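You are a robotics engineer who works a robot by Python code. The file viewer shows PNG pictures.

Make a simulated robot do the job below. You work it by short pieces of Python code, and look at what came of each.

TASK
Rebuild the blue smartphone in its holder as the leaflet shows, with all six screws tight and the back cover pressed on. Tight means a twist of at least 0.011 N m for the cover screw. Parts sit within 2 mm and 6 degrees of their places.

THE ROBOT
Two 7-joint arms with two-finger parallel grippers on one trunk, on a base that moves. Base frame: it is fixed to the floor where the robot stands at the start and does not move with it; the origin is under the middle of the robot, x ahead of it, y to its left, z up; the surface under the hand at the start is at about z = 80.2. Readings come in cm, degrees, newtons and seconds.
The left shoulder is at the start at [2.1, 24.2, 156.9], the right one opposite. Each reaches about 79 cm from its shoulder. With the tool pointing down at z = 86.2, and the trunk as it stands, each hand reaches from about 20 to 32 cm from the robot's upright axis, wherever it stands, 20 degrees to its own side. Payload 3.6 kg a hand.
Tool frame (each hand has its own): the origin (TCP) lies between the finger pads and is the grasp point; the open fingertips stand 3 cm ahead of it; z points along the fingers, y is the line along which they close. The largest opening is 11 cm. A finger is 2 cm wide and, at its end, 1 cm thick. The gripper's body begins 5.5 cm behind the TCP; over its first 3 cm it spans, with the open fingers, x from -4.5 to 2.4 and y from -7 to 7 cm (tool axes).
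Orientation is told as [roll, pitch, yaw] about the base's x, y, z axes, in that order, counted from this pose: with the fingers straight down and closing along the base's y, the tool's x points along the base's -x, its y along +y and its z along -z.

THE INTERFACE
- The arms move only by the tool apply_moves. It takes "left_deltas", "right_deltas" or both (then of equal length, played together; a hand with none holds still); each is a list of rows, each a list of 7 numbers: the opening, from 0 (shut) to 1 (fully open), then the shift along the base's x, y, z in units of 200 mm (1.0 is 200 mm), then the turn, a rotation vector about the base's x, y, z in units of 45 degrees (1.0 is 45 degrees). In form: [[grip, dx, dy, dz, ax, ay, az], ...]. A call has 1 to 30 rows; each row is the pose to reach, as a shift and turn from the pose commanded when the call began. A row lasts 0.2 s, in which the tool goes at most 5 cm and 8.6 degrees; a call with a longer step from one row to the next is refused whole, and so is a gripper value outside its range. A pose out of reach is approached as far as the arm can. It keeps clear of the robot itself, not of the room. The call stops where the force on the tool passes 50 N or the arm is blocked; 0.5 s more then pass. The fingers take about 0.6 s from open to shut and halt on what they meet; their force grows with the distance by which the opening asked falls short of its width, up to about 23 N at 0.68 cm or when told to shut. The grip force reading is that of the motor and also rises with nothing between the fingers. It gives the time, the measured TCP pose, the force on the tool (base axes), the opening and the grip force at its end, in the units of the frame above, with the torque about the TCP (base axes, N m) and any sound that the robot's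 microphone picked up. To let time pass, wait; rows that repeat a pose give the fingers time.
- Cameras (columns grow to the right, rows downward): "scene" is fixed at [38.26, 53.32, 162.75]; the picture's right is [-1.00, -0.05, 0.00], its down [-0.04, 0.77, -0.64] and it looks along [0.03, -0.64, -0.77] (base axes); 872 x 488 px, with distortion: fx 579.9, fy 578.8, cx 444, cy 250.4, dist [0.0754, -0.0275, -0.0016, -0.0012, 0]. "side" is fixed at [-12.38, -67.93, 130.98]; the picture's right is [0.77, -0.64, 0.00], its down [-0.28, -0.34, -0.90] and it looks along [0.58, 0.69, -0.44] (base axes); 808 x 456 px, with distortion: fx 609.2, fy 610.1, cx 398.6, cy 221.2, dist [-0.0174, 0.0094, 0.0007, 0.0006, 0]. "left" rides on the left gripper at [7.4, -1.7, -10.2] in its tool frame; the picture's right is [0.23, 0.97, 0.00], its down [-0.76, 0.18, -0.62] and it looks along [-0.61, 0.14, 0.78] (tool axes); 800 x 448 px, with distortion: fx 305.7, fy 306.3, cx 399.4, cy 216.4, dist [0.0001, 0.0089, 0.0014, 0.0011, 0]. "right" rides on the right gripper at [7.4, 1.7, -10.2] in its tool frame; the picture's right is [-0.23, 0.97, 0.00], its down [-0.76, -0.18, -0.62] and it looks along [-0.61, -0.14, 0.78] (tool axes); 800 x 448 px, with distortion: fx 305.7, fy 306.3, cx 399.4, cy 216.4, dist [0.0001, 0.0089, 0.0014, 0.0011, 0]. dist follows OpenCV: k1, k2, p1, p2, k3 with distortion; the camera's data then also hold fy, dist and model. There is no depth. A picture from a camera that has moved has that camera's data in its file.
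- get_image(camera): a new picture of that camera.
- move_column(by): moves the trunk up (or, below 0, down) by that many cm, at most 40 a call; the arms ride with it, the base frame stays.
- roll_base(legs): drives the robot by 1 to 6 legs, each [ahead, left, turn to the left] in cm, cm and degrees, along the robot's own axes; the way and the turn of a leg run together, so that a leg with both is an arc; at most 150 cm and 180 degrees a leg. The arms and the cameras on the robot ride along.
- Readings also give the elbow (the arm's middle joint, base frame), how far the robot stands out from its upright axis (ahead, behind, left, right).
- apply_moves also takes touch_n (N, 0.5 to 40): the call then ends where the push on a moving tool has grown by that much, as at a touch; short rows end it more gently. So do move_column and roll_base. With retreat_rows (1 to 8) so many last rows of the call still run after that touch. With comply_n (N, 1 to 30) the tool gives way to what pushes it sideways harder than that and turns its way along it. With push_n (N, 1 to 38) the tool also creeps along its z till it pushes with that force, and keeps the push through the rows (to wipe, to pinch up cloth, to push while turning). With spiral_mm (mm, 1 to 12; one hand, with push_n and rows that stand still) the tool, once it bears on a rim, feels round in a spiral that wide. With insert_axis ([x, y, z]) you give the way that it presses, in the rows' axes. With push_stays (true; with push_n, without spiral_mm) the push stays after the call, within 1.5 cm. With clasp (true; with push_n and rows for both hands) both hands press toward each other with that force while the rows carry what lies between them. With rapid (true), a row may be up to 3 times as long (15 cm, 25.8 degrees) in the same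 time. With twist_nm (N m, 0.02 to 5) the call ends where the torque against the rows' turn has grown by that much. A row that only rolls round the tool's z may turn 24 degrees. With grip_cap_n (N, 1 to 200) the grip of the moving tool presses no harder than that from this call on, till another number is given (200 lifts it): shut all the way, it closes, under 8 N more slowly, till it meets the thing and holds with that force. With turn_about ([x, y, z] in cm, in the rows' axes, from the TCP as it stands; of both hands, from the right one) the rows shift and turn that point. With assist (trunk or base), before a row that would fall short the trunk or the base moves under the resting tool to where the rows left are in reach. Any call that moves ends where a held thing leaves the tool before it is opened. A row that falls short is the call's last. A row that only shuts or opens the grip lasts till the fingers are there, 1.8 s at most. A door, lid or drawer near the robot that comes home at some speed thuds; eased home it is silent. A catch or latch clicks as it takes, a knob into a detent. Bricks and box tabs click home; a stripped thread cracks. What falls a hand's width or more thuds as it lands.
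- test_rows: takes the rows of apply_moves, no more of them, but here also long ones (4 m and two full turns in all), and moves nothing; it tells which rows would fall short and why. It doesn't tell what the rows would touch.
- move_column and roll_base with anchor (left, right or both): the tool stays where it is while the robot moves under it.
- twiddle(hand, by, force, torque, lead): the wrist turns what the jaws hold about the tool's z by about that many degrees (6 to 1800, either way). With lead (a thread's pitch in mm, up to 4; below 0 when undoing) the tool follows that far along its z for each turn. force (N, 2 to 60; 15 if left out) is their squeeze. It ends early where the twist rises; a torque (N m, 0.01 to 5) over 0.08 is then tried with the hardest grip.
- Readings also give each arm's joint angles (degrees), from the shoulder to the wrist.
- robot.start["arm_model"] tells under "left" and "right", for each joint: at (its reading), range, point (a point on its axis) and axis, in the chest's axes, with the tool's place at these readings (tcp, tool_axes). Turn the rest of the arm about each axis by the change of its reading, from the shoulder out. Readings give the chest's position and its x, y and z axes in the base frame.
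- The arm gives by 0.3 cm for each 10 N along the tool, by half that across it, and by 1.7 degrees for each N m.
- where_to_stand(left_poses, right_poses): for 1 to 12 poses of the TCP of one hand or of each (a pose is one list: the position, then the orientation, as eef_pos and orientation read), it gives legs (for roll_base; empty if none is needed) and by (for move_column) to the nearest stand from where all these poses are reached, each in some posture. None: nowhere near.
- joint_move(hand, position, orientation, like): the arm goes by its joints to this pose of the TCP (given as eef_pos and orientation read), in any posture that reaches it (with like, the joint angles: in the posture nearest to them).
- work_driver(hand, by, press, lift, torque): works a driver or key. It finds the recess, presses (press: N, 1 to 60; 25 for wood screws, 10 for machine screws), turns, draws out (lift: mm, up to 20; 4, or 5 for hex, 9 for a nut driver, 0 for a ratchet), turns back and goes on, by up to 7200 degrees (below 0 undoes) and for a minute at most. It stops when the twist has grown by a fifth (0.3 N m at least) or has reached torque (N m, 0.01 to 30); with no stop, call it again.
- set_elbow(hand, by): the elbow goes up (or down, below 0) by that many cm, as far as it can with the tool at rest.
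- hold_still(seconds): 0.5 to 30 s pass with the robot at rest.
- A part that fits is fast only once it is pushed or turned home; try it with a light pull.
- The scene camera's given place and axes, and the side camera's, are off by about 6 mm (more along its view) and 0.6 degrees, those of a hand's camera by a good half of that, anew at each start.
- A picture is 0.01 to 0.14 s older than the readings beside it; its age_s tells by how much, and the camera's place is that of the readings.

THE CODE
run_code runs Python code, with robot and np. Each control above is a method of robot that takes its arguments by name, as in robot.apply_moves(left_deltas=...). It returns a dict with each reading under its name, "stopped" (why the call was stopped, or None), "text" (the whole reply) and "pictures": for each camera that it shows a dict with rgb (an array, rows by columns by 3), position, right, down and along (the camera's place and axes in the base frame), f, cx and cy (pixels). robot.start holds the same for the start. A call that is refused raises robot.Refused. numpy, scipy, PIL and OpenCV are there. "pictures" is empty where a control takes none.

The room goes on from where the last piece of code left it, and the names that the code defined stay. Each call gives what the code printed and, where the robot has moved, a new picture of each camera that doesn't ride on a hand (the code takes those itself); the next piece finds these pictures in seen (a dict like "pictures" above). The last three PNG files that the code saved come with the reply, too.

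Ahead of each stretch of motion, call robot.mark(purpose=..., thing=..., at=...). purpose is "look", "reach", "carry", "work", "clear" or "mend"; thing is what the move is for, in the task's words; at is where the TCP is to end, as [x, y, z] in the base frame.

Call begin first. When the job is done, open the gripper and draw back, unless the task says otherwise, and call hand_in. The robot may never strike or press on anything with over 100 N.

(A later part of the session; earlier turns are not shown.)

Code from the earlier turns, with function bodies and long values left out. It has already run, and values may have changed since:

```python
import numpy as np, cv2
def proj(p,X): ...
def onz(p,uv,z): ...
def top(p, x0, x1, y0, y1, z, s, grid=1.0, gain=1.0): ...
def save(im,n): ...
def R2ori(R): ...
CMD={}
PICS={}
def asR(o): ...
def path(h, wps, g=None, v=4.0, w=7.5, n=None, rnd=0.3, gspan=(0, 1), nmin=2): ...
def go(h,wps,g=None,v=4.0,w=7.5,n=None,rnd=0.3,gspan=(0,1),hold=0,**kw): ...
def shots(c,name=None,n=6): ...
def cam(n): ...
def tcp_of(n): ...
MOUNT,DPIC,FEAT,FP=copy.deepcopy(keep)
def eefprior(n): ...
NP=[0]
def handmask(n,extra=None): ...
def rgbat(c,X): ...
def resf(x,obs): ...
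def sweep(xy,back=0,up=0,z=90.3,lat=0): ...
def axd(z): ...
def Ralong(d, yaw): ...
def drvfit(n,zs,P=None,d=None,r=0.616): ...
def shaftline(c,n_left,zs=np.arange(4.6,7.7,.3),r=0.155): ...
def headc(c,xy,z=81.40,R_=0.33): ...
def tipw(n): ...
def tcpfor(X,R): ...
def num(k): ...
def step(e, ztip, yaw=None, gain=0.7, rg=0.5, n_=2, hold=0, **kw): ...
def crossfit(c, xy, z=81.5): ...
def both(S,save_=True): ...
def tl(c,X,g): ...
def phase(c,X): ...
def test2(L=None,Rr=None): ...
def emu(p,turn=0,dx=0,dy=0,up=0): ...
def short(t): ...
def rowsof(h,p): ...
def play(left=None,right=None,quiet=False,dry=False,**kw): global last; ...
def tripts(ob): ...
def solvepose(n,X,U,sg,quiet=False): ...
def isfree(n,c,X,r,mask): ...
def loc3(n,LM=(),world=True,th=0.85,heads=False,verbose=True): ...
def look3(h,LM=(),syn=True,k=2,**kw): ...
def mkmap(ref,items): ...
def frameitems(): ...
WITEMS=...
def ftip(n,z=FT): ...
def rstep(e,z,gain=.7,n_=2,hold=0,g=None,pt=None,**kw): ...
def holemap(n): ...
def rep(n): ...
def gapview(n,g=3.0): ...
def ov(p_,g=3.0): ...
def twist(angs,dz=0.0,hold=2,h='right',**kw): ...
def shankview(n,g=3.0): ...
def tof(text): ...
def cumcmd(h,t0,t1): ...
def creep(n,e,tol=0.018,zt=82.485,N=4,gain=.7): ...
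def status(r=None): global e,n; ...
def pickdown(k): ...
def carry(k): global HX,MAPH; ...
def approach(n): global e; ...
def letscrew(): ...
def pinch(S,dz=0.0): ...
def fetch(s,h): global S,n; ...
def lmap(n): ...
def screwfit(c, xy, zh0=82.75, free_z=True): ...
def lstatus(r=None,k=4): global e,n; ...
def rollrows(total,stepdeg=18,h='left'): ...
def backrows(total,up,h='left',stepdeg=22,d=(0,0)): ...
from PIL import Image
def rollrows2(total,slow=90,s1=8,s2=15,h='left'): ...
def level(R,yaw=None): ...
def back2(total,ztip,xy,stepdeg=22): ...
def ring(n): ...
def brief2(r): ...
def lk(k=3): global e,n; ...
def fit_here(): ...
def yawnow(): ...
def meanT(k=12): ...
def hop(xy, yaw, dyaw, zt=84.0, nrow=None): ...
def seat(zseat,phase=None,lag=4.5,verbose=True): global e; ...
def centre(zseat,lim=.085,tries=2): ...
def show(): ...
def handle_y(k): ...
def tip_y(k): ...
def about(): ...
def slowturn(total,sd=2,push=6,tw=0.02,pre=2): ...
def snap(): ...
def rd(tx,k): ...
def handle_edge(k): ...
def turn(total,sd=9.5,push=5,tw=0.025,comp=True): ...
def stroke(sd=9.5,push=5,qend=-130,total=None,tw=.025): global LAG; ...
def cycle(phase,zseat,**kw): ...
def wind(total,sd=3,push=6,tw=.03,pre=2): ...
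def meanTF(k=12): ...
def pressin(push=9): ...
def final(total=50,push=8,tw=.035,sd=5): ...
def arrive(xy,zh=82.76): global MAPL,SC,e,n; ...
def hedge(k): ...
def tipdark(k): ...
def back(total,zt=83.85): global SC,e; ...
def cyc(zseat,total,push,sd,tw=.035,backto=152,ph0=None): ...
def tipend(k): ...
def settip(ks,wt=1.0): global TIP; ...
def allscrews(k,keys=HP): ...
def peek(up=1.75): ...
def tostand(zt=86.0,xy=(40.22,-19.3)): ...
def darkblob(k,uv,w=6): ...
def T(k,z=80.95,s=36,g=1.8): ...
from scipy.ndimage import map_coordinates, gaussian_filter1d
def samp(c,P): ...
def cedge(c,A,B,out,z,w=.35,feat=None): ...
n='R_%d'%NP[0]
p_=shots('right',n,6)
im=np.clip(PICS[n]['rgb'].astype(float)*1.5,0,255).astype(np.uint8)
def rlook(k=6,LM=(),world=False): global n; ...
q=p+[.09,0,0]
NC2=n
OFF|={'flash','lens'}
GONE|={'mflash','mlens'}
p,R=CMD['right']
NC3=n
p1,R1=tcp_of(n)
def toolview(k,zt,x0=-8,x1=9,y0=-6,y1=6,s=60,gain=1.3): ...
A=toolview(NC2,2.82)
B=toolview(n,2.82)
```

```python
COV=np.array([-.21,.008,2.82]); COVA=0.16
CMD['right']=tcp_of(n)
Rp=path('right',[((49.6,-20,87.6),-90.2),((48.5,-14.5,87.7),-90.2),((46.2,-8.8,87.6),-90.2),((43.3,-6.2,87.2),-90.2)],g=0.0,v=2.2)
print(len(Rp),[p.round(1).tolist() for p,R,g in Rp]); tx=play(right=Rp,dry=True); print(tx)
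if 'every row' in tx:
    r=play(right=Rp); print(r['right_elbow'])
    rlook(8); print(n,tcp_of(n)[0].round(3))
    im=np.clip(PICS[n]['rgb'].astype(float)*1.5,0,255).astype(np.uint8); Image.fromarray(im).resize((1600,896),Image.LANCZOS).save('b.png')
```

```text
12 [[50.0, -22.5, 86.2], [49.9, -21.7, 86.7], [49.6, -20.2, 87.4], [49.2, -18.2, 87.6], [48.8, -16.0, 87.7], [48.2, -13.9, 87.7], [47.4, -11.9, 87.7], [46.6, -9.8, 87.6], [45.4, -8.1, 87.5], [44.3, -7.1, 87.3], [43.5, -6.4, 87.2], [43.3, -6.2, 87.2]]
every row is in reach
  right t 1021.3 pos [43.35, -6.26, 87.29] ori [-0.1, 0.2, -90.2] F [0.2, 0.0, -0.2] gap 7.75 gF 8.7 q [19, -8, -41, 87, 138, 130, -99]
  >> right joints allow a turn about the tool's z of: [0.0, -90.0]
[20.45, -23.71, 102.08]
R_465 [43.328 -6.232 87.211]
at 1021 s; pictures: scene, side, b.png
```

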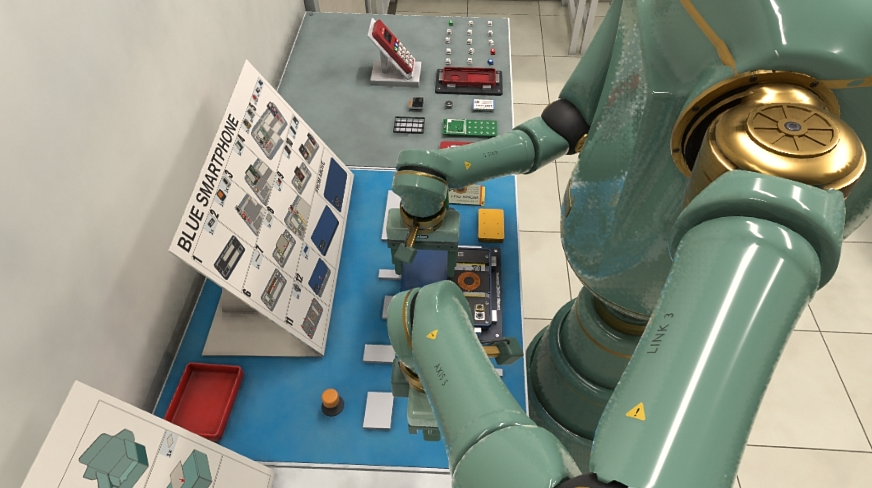

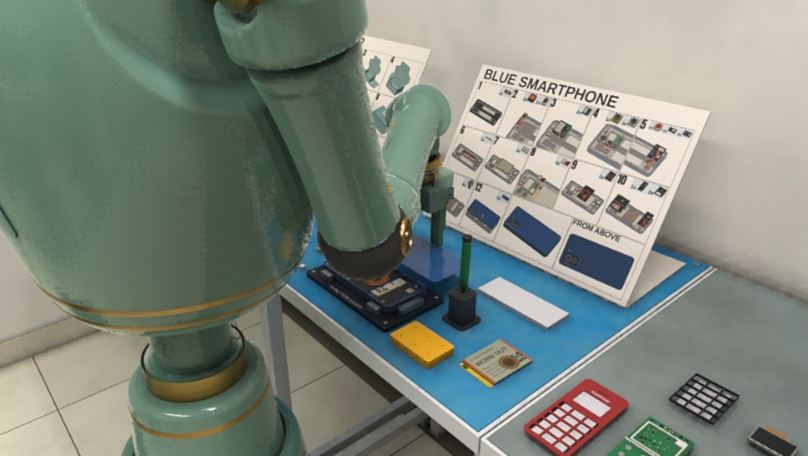

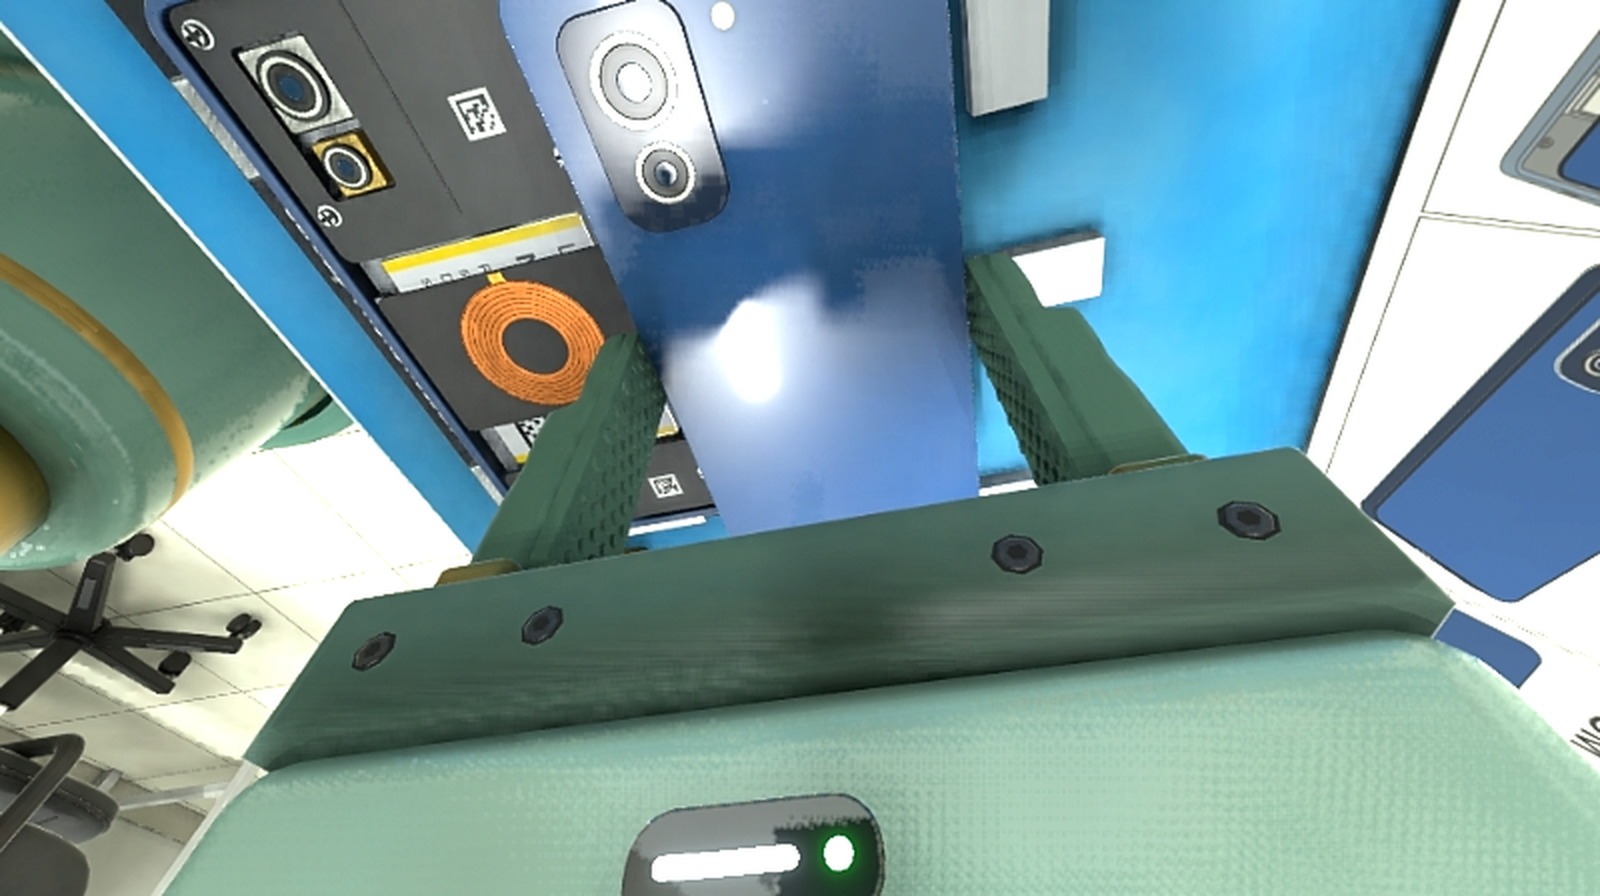

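```python
m=handmask(n); print(type(m),m.dtype,m.shape,m[440,400],m[50,100])
handmask0=globals().get('handmask0',handmask); HOLD=[463,10**9]
def handmask(k):
    m=handmask0(k).copy()
    if k.startswith('R_') and HOLD[0]<=int(k[2:])<=HOLD[1]:
        p,R=tcp_of(k); c=cam(k); pts=[p+R@(COV+[a,b,0]) for a,b in((7.6,4.05),(7.6,-4.05),(-8.4,-4.05),(-8.4,4.05))]
        import cv2; z=np.zeros(m.shape,np.uint8); cv2.fillPoly(z,[np.round(proj(c,np.array(pts))).astype(np.int32)],1)
        m[z>0]=m[440,400]
    return m
print([(a[0],np.round(a[1],1).tolist()) for a in WITEMS]); print([(a[0],np.round(a[1],1).tolist()) for a in frameitems()])
def fullmap(k):
    it=[a for a in WITEMS+frameitems() if a[0] not in GONE and a[0]!='sthole' and not a[0].startswith('s')]
    return mkmap(k,it)
for ref in ('L_457','L_460','L_449'):
    if ref not in PICS: continue
    M=fullmap(ref); print(ref,len(M)); p,R=loc3(n,M,world=True)
    print(allscrews(n,['h2','h4']), allscrews(ref))
```

```text
<class 'numpy.ndarray'> uint8 (448, 800) 1 0
[('y0', [33.8, -16.8, 81.3]), ('y1', [29.5, -16.8, 81.3]), ('y2', [33.8, -24.0, 81.3]), ('y3', [29.5, -24.0, 81.3]), ('s1', [30.4, -22.9, 81.6]), ('s2', [30.4, -20.3, 81.6]), ('s3', [30.4, -17.7, 81.6]), ('s4', [33.0, -22.9, 81.6]), ('s5', [33.0, -20.3, 81.6]), ('s6', [33.0, -17.7, 81.6]), ('sthole', [40.2, -19.3, 84.8]), ('mhs1', [40.4, 4.1, 81.1]), ('mhs2', [40.5, -13.8, 81.0]), ('mflash', [49.9, -16.0, 81.0]), ('mlens', [48.0, -16.6, 81.1]), ('mped1', [42.2, 7.6, 80.8]), ('mped2', [36.2, 15.1, 80.8]), ('mped3', [36.2, 21.2, 80.8]), ('mworn', [37.7, -30.1, 80.6]), ('mhs3', [30.9, 4.2, 81.1]), ('mped4', [30.7, 22.7, 80.9]), ('mc1', [40.5, 2.0, 82.0]), ('mc2', [40.5, -0.1, 82.0]), ('mc3', [40.5, -9.5, 82.0]), ('mc4', [40.5, -11.7, 82.0]), ('mc5', [37.8, 4.3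, 81.9]), ('mc6', [33.5, 4.3, 82.0]), ('mc7', [37.8, -14.0, 82.0]), ('mc8', [33.5, -14.1, 81.9]), ('mped5', [36.2, 9.6, 80.8]), ('mped2n', [36.1, 15.1, 80.8]), ('mped3n', [36.2, 21.2, 80.8]), ('mwornR', [37.6, -30.0, 80.6]), ('mcorner', [26.5, -35.2, 80.2]), ('mped6', [30.7, 7.1, 80.8]), ('mped7', [30.7, 10.6, 80.8]), ('mped8', [30.7, 18.7, 80.8]), ('mt1', [30.6, -1.6, 81.0]), ('mt2', [30.6, -3.4, 81.0]), ('mt3', [30.6, -5.2, 81.0]), ('mt4', [30.6, -6.8, 81.0]), ('mt5', [30.6, -8.2, 81.0]), ('mhs4', [30.9, -13.8, 81.1]), ('mc10', [30.9, -9.6, 82.0]), ('mc11', [30.9, -11.7, 82.0]), ('mc12', [30.9, -0.2, 82.0])]
[('w1', [38.8, 2.6, 82.4]), ('w2', [32.6, 2.6, 82.4]), ('w3', [38.8, -1.2, 82.4]), ('w4', [32.6, -1.2, 82.4]), ('w5', [38.8, -11.2, 82.4]), ('w6', [32.6, -11.2, 82.4]), ('qrT', [37.3, 0.0, 82.4]), ('qrB', [37.3, -11.5, 82.4]), ('coilc', [35.7, -5.6, 82.5]), ('ln1', [33.8, 1.4, 82.6]), ('ln2', [33.8, -0.3, 82.6]), ('tab', [35.7, -3.6, 82.5])]
L_457 23
R_465 TCP [43.33  -6.153 87.229] [-0.03, 0.27, -90.2] cmd [43.3 -6.2 87.2] | 3 marks, med 0.23 max 1.16 (qrT)
[('h2', [32.52, 2.54, 82.66, 9.02], 514, np.float64(27.5)), ('h4', [32.51, -1.23, 82.61, 9.0], 237, np.float64(20.8))] [('h1', [38.76, 2.49, 82.65, 10.81], 28, np.float64(12.3)), ('h2', [32.58, 2.55, 82.61, 13.97], 86, np.float64(16.4)), ('h3', [38.73, -1.26, 82.66, 6.27], 18, np.float64(12.6)), ('h4', [32.54, -1.2, 82.6, 9.88], 58, np.float64(16.8)), ('h5', [38.73, -11.28, 82.63, 2.03], 14, np.float64(13.7)), ('h6', [32.53, -11.27, 82.62, -21.86], 38, np.float64(18.3))]
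L_460 23
R_465 TCP [43.328 -6.151 87.221] [-0.03, 0.27, -90.2] cmd [43.3 -6.2 87.2] | 3 marks, med 0.17 max 0.92 (qrT)
[('h2', [32.53, 2.54, 82.66, 9.02], 512, np.float64(27.5)), ('h4', [32.51, -1.23, 82.61, 9.01], 239, np.float64(20.8))] [('h1', [38.76, 2.48, 82.66, 11.75], 16, np.float64(11.0)), ('h2', [32.58, 2.54, 82.62, 10.66], 37, np.float64(14.1)), ('h3', [38.73, -1.26, 82.66, 6.91], 13, np.float64(11.3)), ('h4', [32.54, -1.19, 82.6, 9.6], 39, np.float64(14.4)), ('h5', [38.72, -11.29, 82.68, -0.4], 11, np.float64(12.2))]
L_449 29
R_465 TCP [43.34  -6.161 87.227] [-0.02, 0.26, -90.21] cmd [43.3 -6.2 87.2] | 3 marks, med 0.42 max 1.41 (qrT)
[('h2', [32.54, 2.53, 82.66, 9.03], 515, np.float64(27.5)), ('h4', [32.52, -1.24, 82.61, 8.95], 237, np.float64(20.8))] [('h1', [38.79, 2.5, 82.65, 8.55], 53, np.float64(17.9)), ('h2', [32.6, 2.55, 82.62, 20.73], 42, np.float64(13.2)), ('h3', [38.75, -1.24, 82.63, 3.86], 30, np.float64(18.7)), ('h4', [32.56, -1.19, 82.59, 15.87], 14, np.float64(13.8)), ('h5', [38.72, -11.28, 82.69, 3.46], 62, np.float64(21.9)), ('h6', [32.53, -11.27, 82.66, -34.32], 95, np.float64(15.7))]
at 1021 s; pictures: none, as the robot has not moved
```

```python
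save(np.vstack([np.array(top(cam(k),30,41.5,-15,5.5,82.6,56,gain=2.4)) for k in('L_457','L_449')]),'a.png')
def wallprof(k,A,B,out,z=82.6,w=.7):
    c=cam(k); A=np.array(A,float);B=np.array(B,float);out=np.array(out,float); s=np.linspace(0,1,25)[:,None,None]; o=np.arange(-w,w+1e-6,.01)
    P=np.concatenate([A+(B-A)*s+o[None,:,None]*out,np.full((25,len(o),1),z)],-1); v,ok=samp(c,P)
    if not ok.all(): return None
    v=v.mean(0); f=v[:,2]; i=int(f[30:-30].argmax())+30; res=[]
    for sg in(-1,1):
        base=f[i+sg*22:i+sg*30:sg].mean() if 0<=i+sg*30<len(o) else f[0 if sg<0 else -1]; half=(f[i]+base)/2; j=i
        while 0<j<len(o)-1 and f[j]>half: j+=sg
        res.append(float(np.round((A+o[j]*out)@np.abs(out),2)))
    return res
for k in('L_457','L_460','L_449'):
    print(k,cam(k)['position'].round(1))
    for nm,A,B,out in(('-x',(31.96,-1.5),(31.96,-4),(-1,0)),('-x',(31.96,-6),(31.96,-9),(-1,0)),('+x',(39.35,-1.5),(39.35,-2.2),(1,0)),('+x',(39.35,-8),(39.35,-9),(1,0)),('+y',(34,3.17),(37.5,3.17),(0,1)),('-y',(34,-12.92),(37.5,-12.92),(0,-1))):
        print('  ',nm,A,wallprof(k,A,B,out))
```

```text
L_457 [ 32.6 -20.8 104.3]
   -x (31.96, -1.5) [32.07, 31.79]
   -x (31.96, -6) None
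   +x (39.35, -1.5) [39.23, 39.52]
   +x (39.35, -8) [39.21, 39.5]
   +y (34, 3.17) [3.35, 3.63]
   -y (34, -12.92) [-12.81, -13.08]
L_460 [ 32.5 -20.7 108.4]
   -x (31.96, -1.5) [32.06, 31.8]
   -x (31.96, -6) None
   +x (39.35, -1.5) [39.24, 39.51]
   +x (39.35, -8) [39.23, 39.5]
   +y (34, 3.17) [3.37, 3.75]
   -y (34, -12.92) [-12.82, -13.09]
L_449 [ 39.9 -13.7 100.6]
   -x (31.96, -1.5) [32.1, 31.8]
   -x (31.96, -6) [32.08, 31.79]
   +x (39.35, -1.5) [39.23, 39.52]
   +x (39.35, -8) [39.11, 39.16]
   +y (34, 3.17) [3.36, 3.57]
   -y (34, -12.92) [-13.18, -13.32]
at 1021 s; pictures: a.png
```

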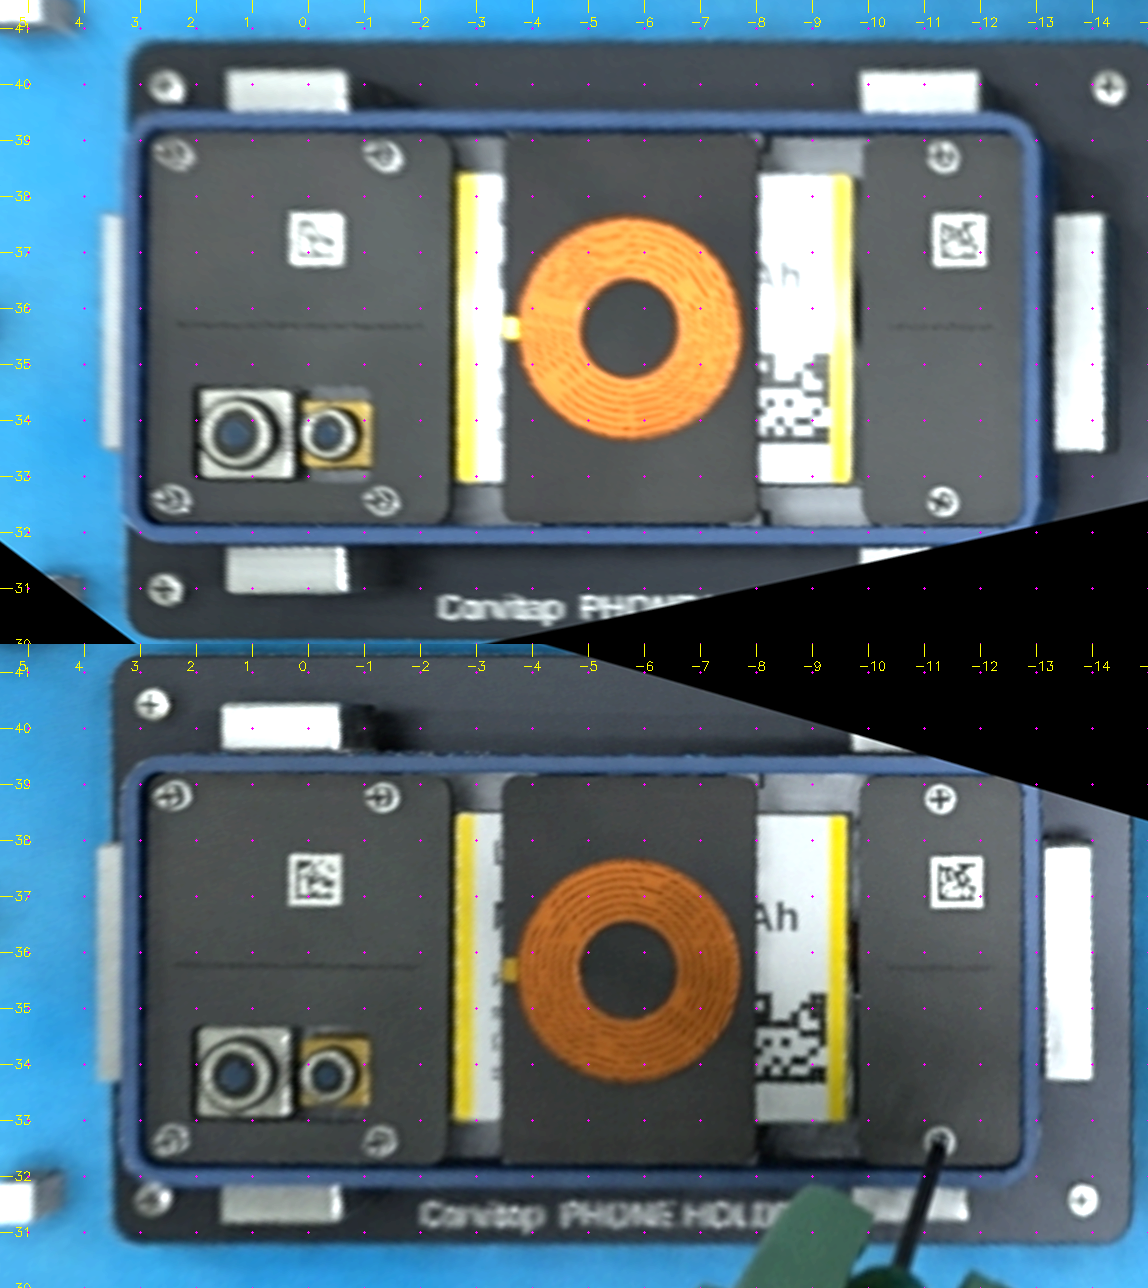

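```python
M457=fullmap('L_457'); M449=fullmap('L_449'); NI=n
CMD['right']=loc3(n,M457,world=True)
TGT=np.array([35.64,-4.70,85.56]); RT=asR(-90.0)
Rp=path('right',[((38.5,-5.0,86.9),RT),((TGT[0],TGT[1],86.3),RT)],g=0.0,v=1.6); print(len(Rp),play(right=Rp,dry=True))
r=play(right=Rp)
rlook(8)
for M in(M457,M449):
    try: p,R=loc3(n,M,world=True)
    except Exception as ex: print('no marks')
im=np.clip(PICS[n]['rgb'].astype(float)*1.5,0,255).astype(np.uint8); Image.fromarray(im).resize((1600,896),Image.LANCZOS).save('b.png')
```

```text
R_465 TCP [43.33  -6.153 87.229] [-0.03, 0.27, -90.2] cmd [43.3 -6.2 87.2] | 3 marks, med 0.23 max 1.16 (qrT)
8 every row is in reach
  right t 1023.4 pos [35.48, -4.62, 86.07] ori [0.1, -0.1, -90.2] F [0.5, 0.3, -1.4] gap 7.75 gF 8.2 q [10, -3, -50, 98, 134, 133, -93]
  >> right joints allow a turn about the tool's z of: [0.0, -100.0]
R_466 TCP [35.485 -4.698 86.142] [0.06, -0.12, -90.12] cmd [35.64 -4.7  86.3 ] | 2 marks, med 0.48 max 0.82 (c2)
R_466 TCP [35.491 -4.675 86.138] [0.06, -0.11, -90.12] cmd [35.64 -4.7  86.3 ] | 2 marks, med 0.12 max 0.22 (c2)
at 1023 s; pictures: scene, side, b.png
```

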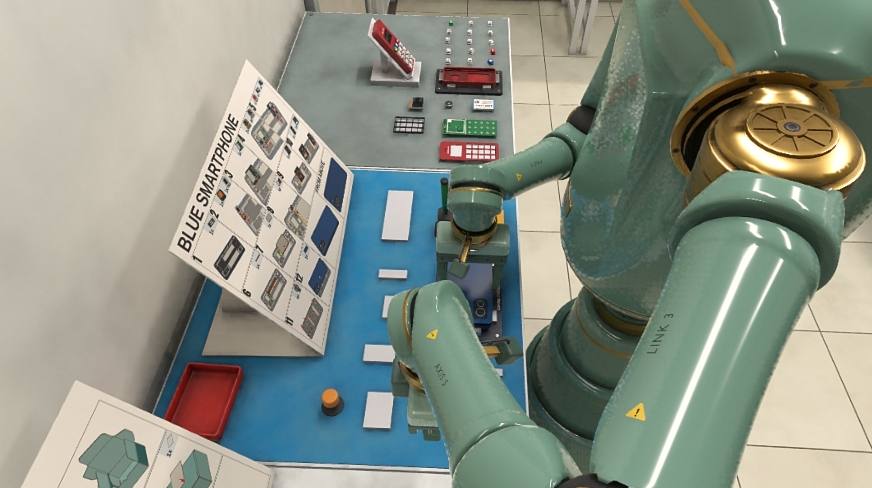

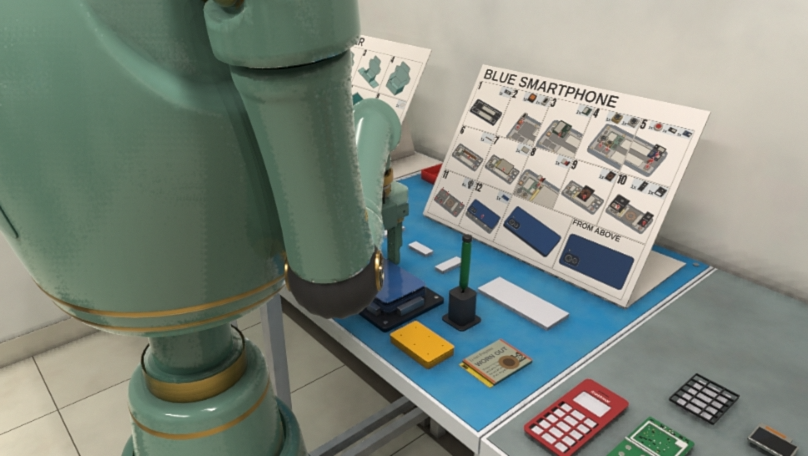

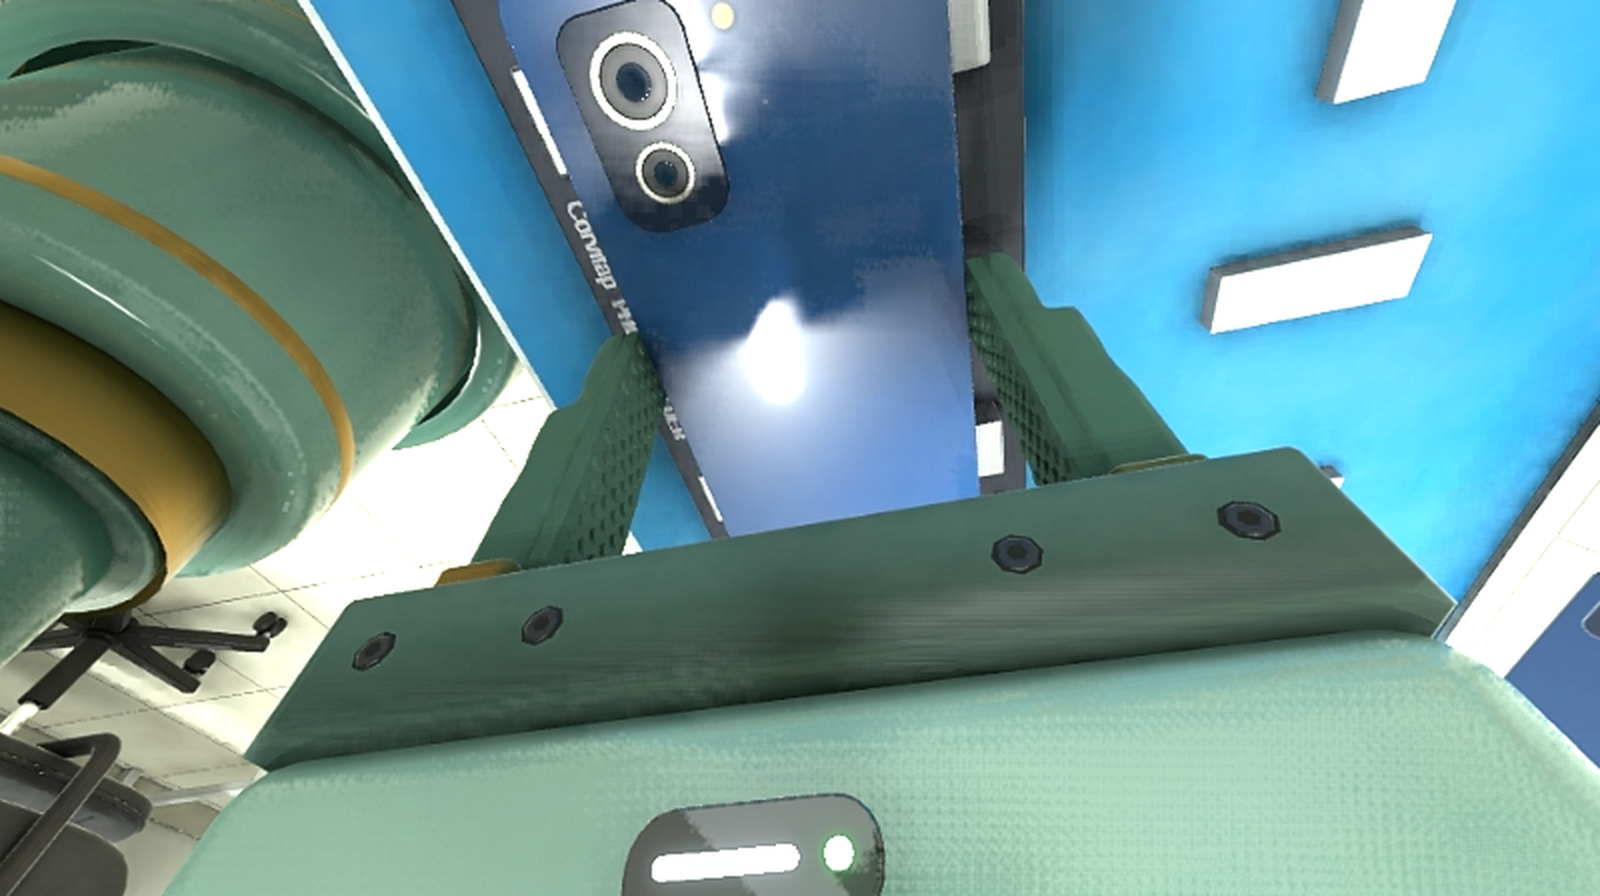

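```python
loc3(n,{**{k+'a':v for k,v in M457.items()},**M449},world=True)
save(np.vstack([np.array(top(cam(k),29.5,42,-13,3.5,81.98,64,gain=g)) for k,g in((n,1.4),('L_457',2.2))]),'a.png')
def step_edge(k,A,B,out,z,w=.25):
    c=cam(k); A=np.array(A,float);B=np.array(B,float);out=np.array(out,float); s=np.linspace(0,1,15)[:,None,None]; o=np.arange(-w,w+1e-6,.01)
    P=np.concatenate([A+(B-A)*s+o[None,:,None]*out,np.full((15,len(o),1),z)],-1); v,ok=samp(c,P)
    if not ok.all(): return None
    f=v.mean((0,2)); d=-np.gradient(gaussian_filter1d(f,1.5)); i=int(d.argmax()); lo,hi=max(0,i-8),min(len(o),i+9); wt=np.clip(d[lo:hi]-.3*d[i],0,None)
    return float(np.round((A+out*(o[lo:hi]*wt).sum()/wt.sum())@np.abs(out),3))
EDG=[('+x top clamp outer',(40.45,.2),(40.45,1.2),(1,0)),('+x top clamp -y end',(39.95,-.15),(40.3,-.15),(0,-1)),('+x low clamp outer',(40.45,-10),(40.45,-11.3),(1,0)),('+x low +y end',(40.0,-9.55),(40.3,-9.55),(0,1)),('+x low -y end',(40.,-11.7),(40.3,-11.7),(0,-1)),
('-x top outer',(30.87,.2),(30.87,1.6),(-1,0)),('-x top +y end',(30.93,2.0),(31.1,2.0),(0,1)),('-x top -y end',(30.93,-.15),(31.1,-.15),(0,-1)),('-x low outer',(30.87,-10),(30.87,-11.3),(-1,0))]
for nm,A,B,out in EDG: print(nm,[step_edge(k,A,B,out,81.98) for k in(n,'L_457','L_460','L_449')])
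```

```text
R_466 TCP [35.49  -4.678 86.139] [0.06, -0.11, -90.12] cmd [35.64 -4.7  86.3 ] | 3 marks, med 0.25 max 0.81 (mc2a)
+x top clamp outer [None, 40.448, 40.442, 40.432]
+x top clamp -y end [-0.153, -0.12, -0.129, -0.106]
+x low clamp outer [40.406, 40.43, 40.429, None]
+x low +y end [-9.554, -9.567, -9.57, None]
+x low -y end [-11.685, -11.712, -11.727, None]
-x top outer [30.883, 30.861, 30.871, 30.87]
-x top +y end [1.958, 2.081, 2.061, 2.064]
-x top -y end [-0.089, -0.129, -0.142, -0.141]
-x low outer [30.867, None, None, 30.904]
at 1023 s; pictures: a.png
```

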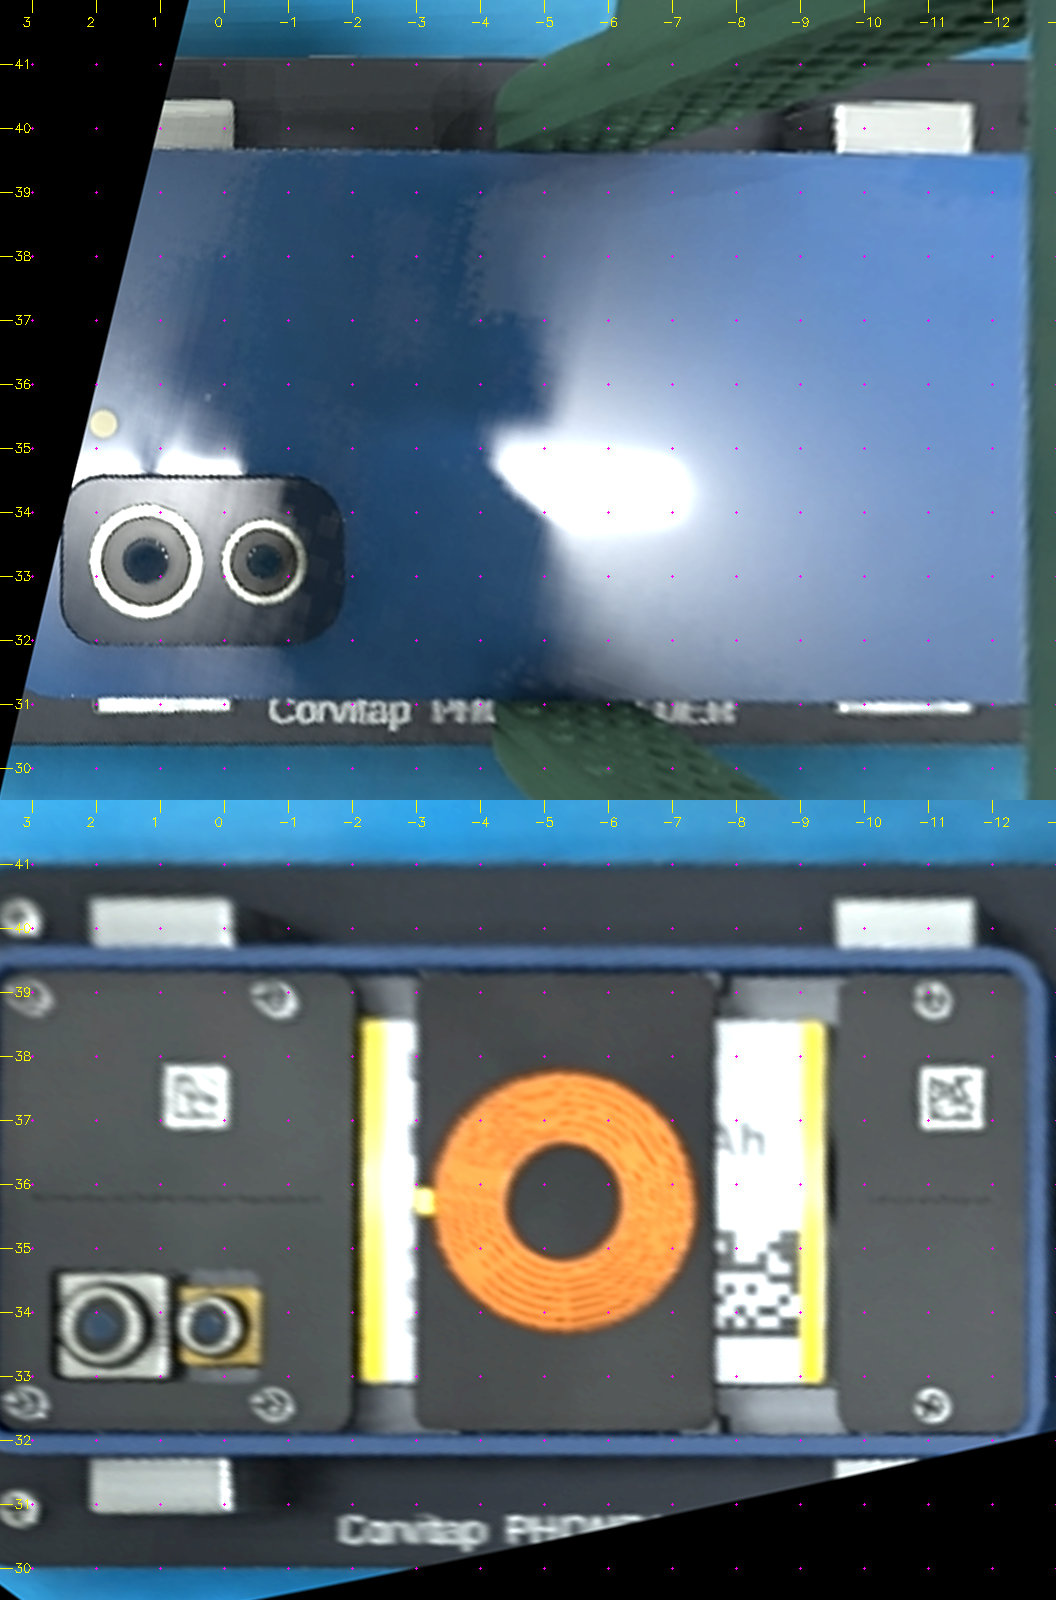

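```python
c=cam(n)
items=[('ka',(40.44,-.13,81.98),.35),('kb',(40.42,-9.56,81.98),.35),('kc',(40.42,-11.7,81.98),.35),('kt1',(30.55,-1.6,81.05),.3),('kt2',(30.55,-2.7,81.05),.3)]
for nm,uv in(('kp1',(611,135)),('kp2',(715,117)),('kp3',(606,166)),('kp4',(704,147)),('kp5',(667,51)),('kp6',(710,40))):
    items.append((nm,onz(c,uv,80.82),.55))
MAPR={k:dict(ref=n,uv=proj(c,np.array(X,float)),X=np.array(X,float),r=r_) for k,X,r_ in items}
CMD['right']=tcp_of(n); p,R=CMD['right']; e=TGT[:2]-p[:2]; print(e)
r=go('right',[(np.r_[p[:2]+.8*e,85.82],R)],g=0.0,n=3,hold=2)
rlook(6); p,R=loc3(n,MAPR,world=False); print(TGT[:2]-p[:2])
for nm,A,B,out in EDG: print(nm,[step_edge(k,A,B,out,81.98) for k in(n,'L_457')])
```

```text
[ 0.14985793 -0.02247017]
  right t 1024.4 pos [35.64, -4.83, 85.95] ori [0.1, -0.2, -90.2] F [0.5, 0.0, 0.5] gap 7.75 gF 8.6 q [10, -4, -50, 98, 134, 132, -93]
  >> left_mean force: [0.4, -0.1, -0.37]
  >> right_mean force: [0.18, -0.16, -0.26]
  >> right joints allow a turn about the tool's z of: [0.0, -100.0]
R_467 TCP [35.606 -4.68  85.94 ] [0.11, -0.14, -90.12] cmd [35.61 -4.7  85.82] | 7 marks, med 0.06 max 0.12 (kp1)
[ 0.03435441 -0.01972578]
+x top clamp outer [None, 40.448]
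+x top clamp -y end [-0.148, -0.12]
+x low clamp outer [40.393, 40.43]
+x low +y end [-9.543, -9.567]
+x low -y end [-11.684, -11.712]
-x top outer [30.9, 30.861]
-x top +y end [1.953, 2.081]
-x top -y end [-0.087, -0.129]
-x low outer [30.884, None]
at 1024 s; pictures: scene, side
```

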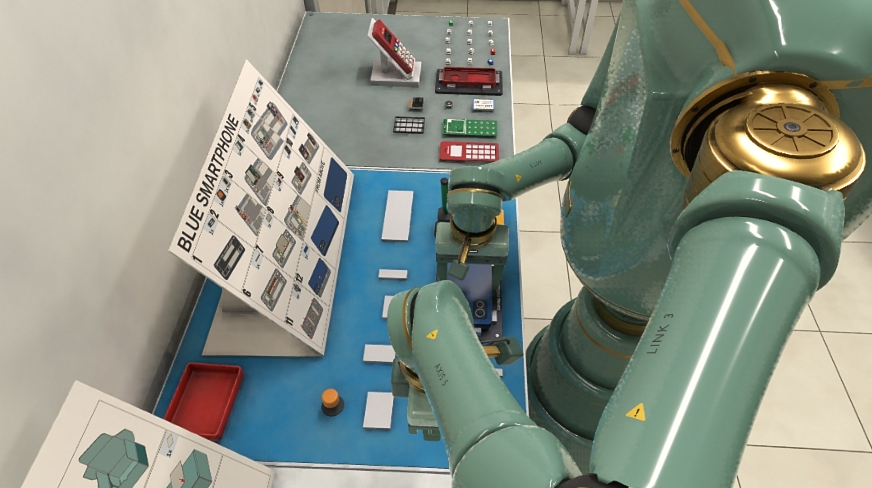

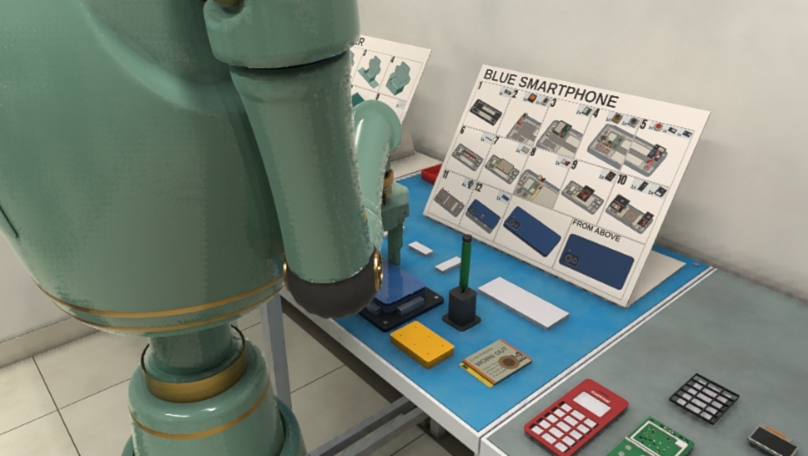

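```python
CMD['right']=tcp_of(n); p,R=CMD['right']; q=p[:2]+.6*(TGT[:2]-p[:2])
rows=[(np.r_[q,z],R,0.0) for z in(85.82,85.72,85.64,85.57,85.5,85.5,85.5)]
r=play(right=rows,touch_n=3); print([l for l in r['text'].split('\n') if 'heard' in l])
rlook(6); p,R=loc3(n,MAPR,world=False); print(TGT[:2]-p[:2])
A=toolview(NC3,2.82); B=toolview(n,2.82)
save(np.vstack([A[60:660],B[60:660]]),'a.png')
```

```text
right t 1025.8 pos [35.67, -4.71, 85.69] ori [0.0, -0.1, -90.1] F [0.3, 0.0, 0.5] gap 7.75 gF 8.8 q [10, -4, -50, 97, 135, 132, -92]
  >> right joints allow a turn about the tool's z of: [0.0, -100.0]
  >> stopped in row 4 (right hand): the force on the tool changed by as much as was asked; the commanded pose now lies on the row's line, as far along as the tool got
[]
R_468 TCP [35.669 -4.637 85.692] [-0.0, -0.09, -90.1] cmd [35.67 -4.71 85.69] | 8 marks, med 0.03 max 0.11 (kp1)
[-0.02863    -0.06278956]
at 1026 s; pictures: scene, side, a.png
```

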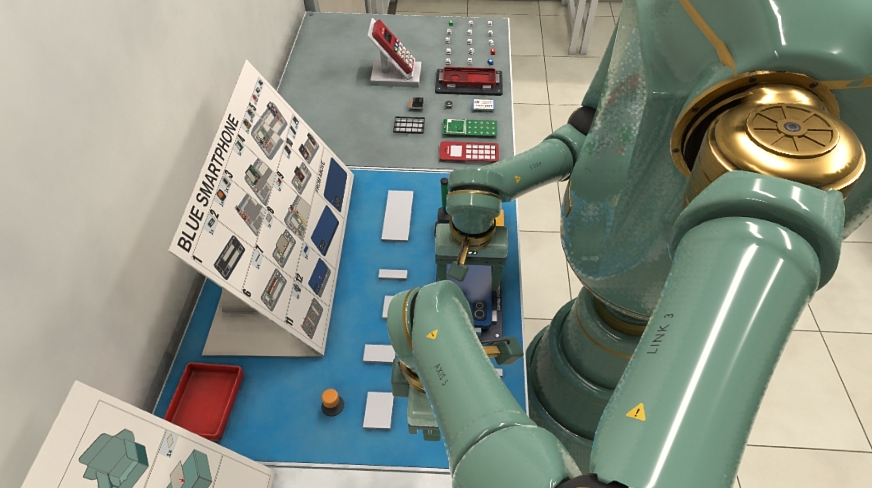

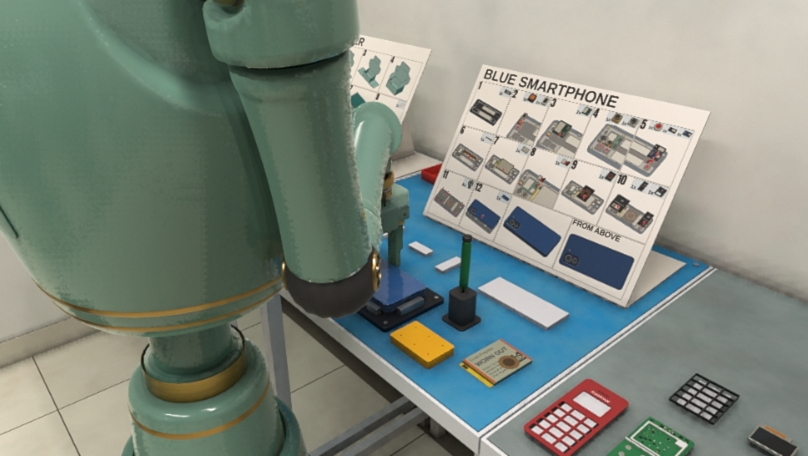

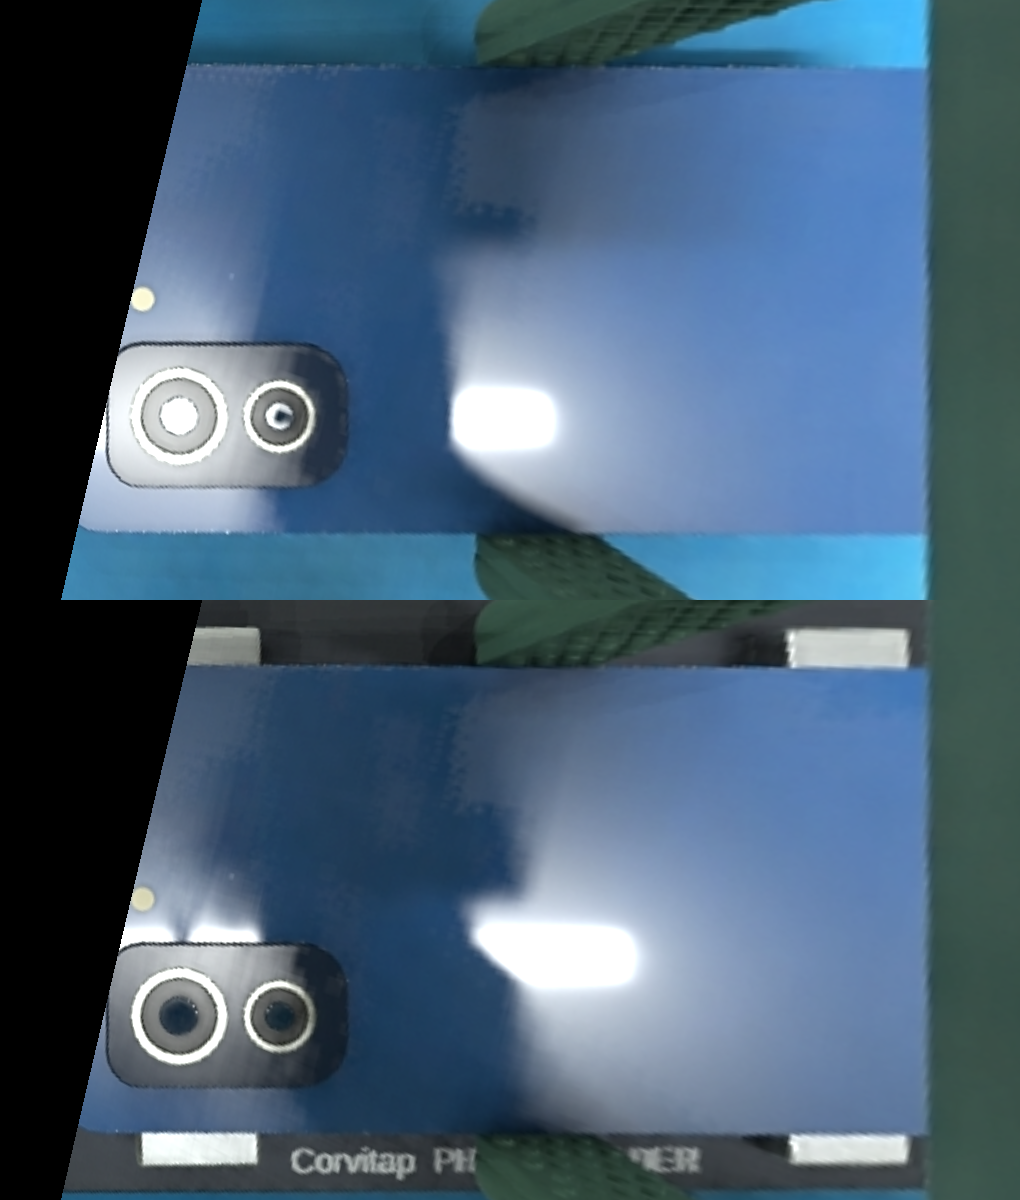

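```python
CMD['right']=tcp_of(n); p,R=CMD['right']; NP1=n
robot.mark(purpose='clear',thing='back cover',at=[35.67,-4.66,86.4])
r=play(right=[(p+[0,0,.02],R,.74),(p+[0,0,.02],R,.8),(p+[0,0,.1],R,.82),(p+[0,0,.45],R,.82),(p+[0,0,.75],R,.82)]); print([l for l in r['text'].split('\n') if 'heard' in l])
HOLD[1]=10**9
rlook(8); p,R=loc3(n,MAPR,world=False)
def coverpose(k,z0=82.76):
    """flash and lens rings: where they are in a top view"""
    return np.array(top(cam(k),30.5,41,-13.5,3.5,z0,64,gain=1.3))
save(np.vstack([coverpose(NP1,82.87),coverpose(n,82.76)]),'a.png')
```

```text
right t 1027.3 pos [35.75, -4.84, 86.49] ori [0.4, -0.1, -90.2] F [0.6, 0.2, 0.3] gap 8.98 gF 0.0 q [11, -3, -50, 98, 134, 134, -93]
  >> right joints allow a turn about the tool's z of: [0.0, -100.0]
[]
R_469 TCP [35.728 -4.731 86.504] [0.31, -0.04, -90.12] cmd [35.67 -4.64 86.44] | 5 marks, med 0.05 max 0.12 (kp1)
at 1027 s; pictures: scene, side, a.png
```

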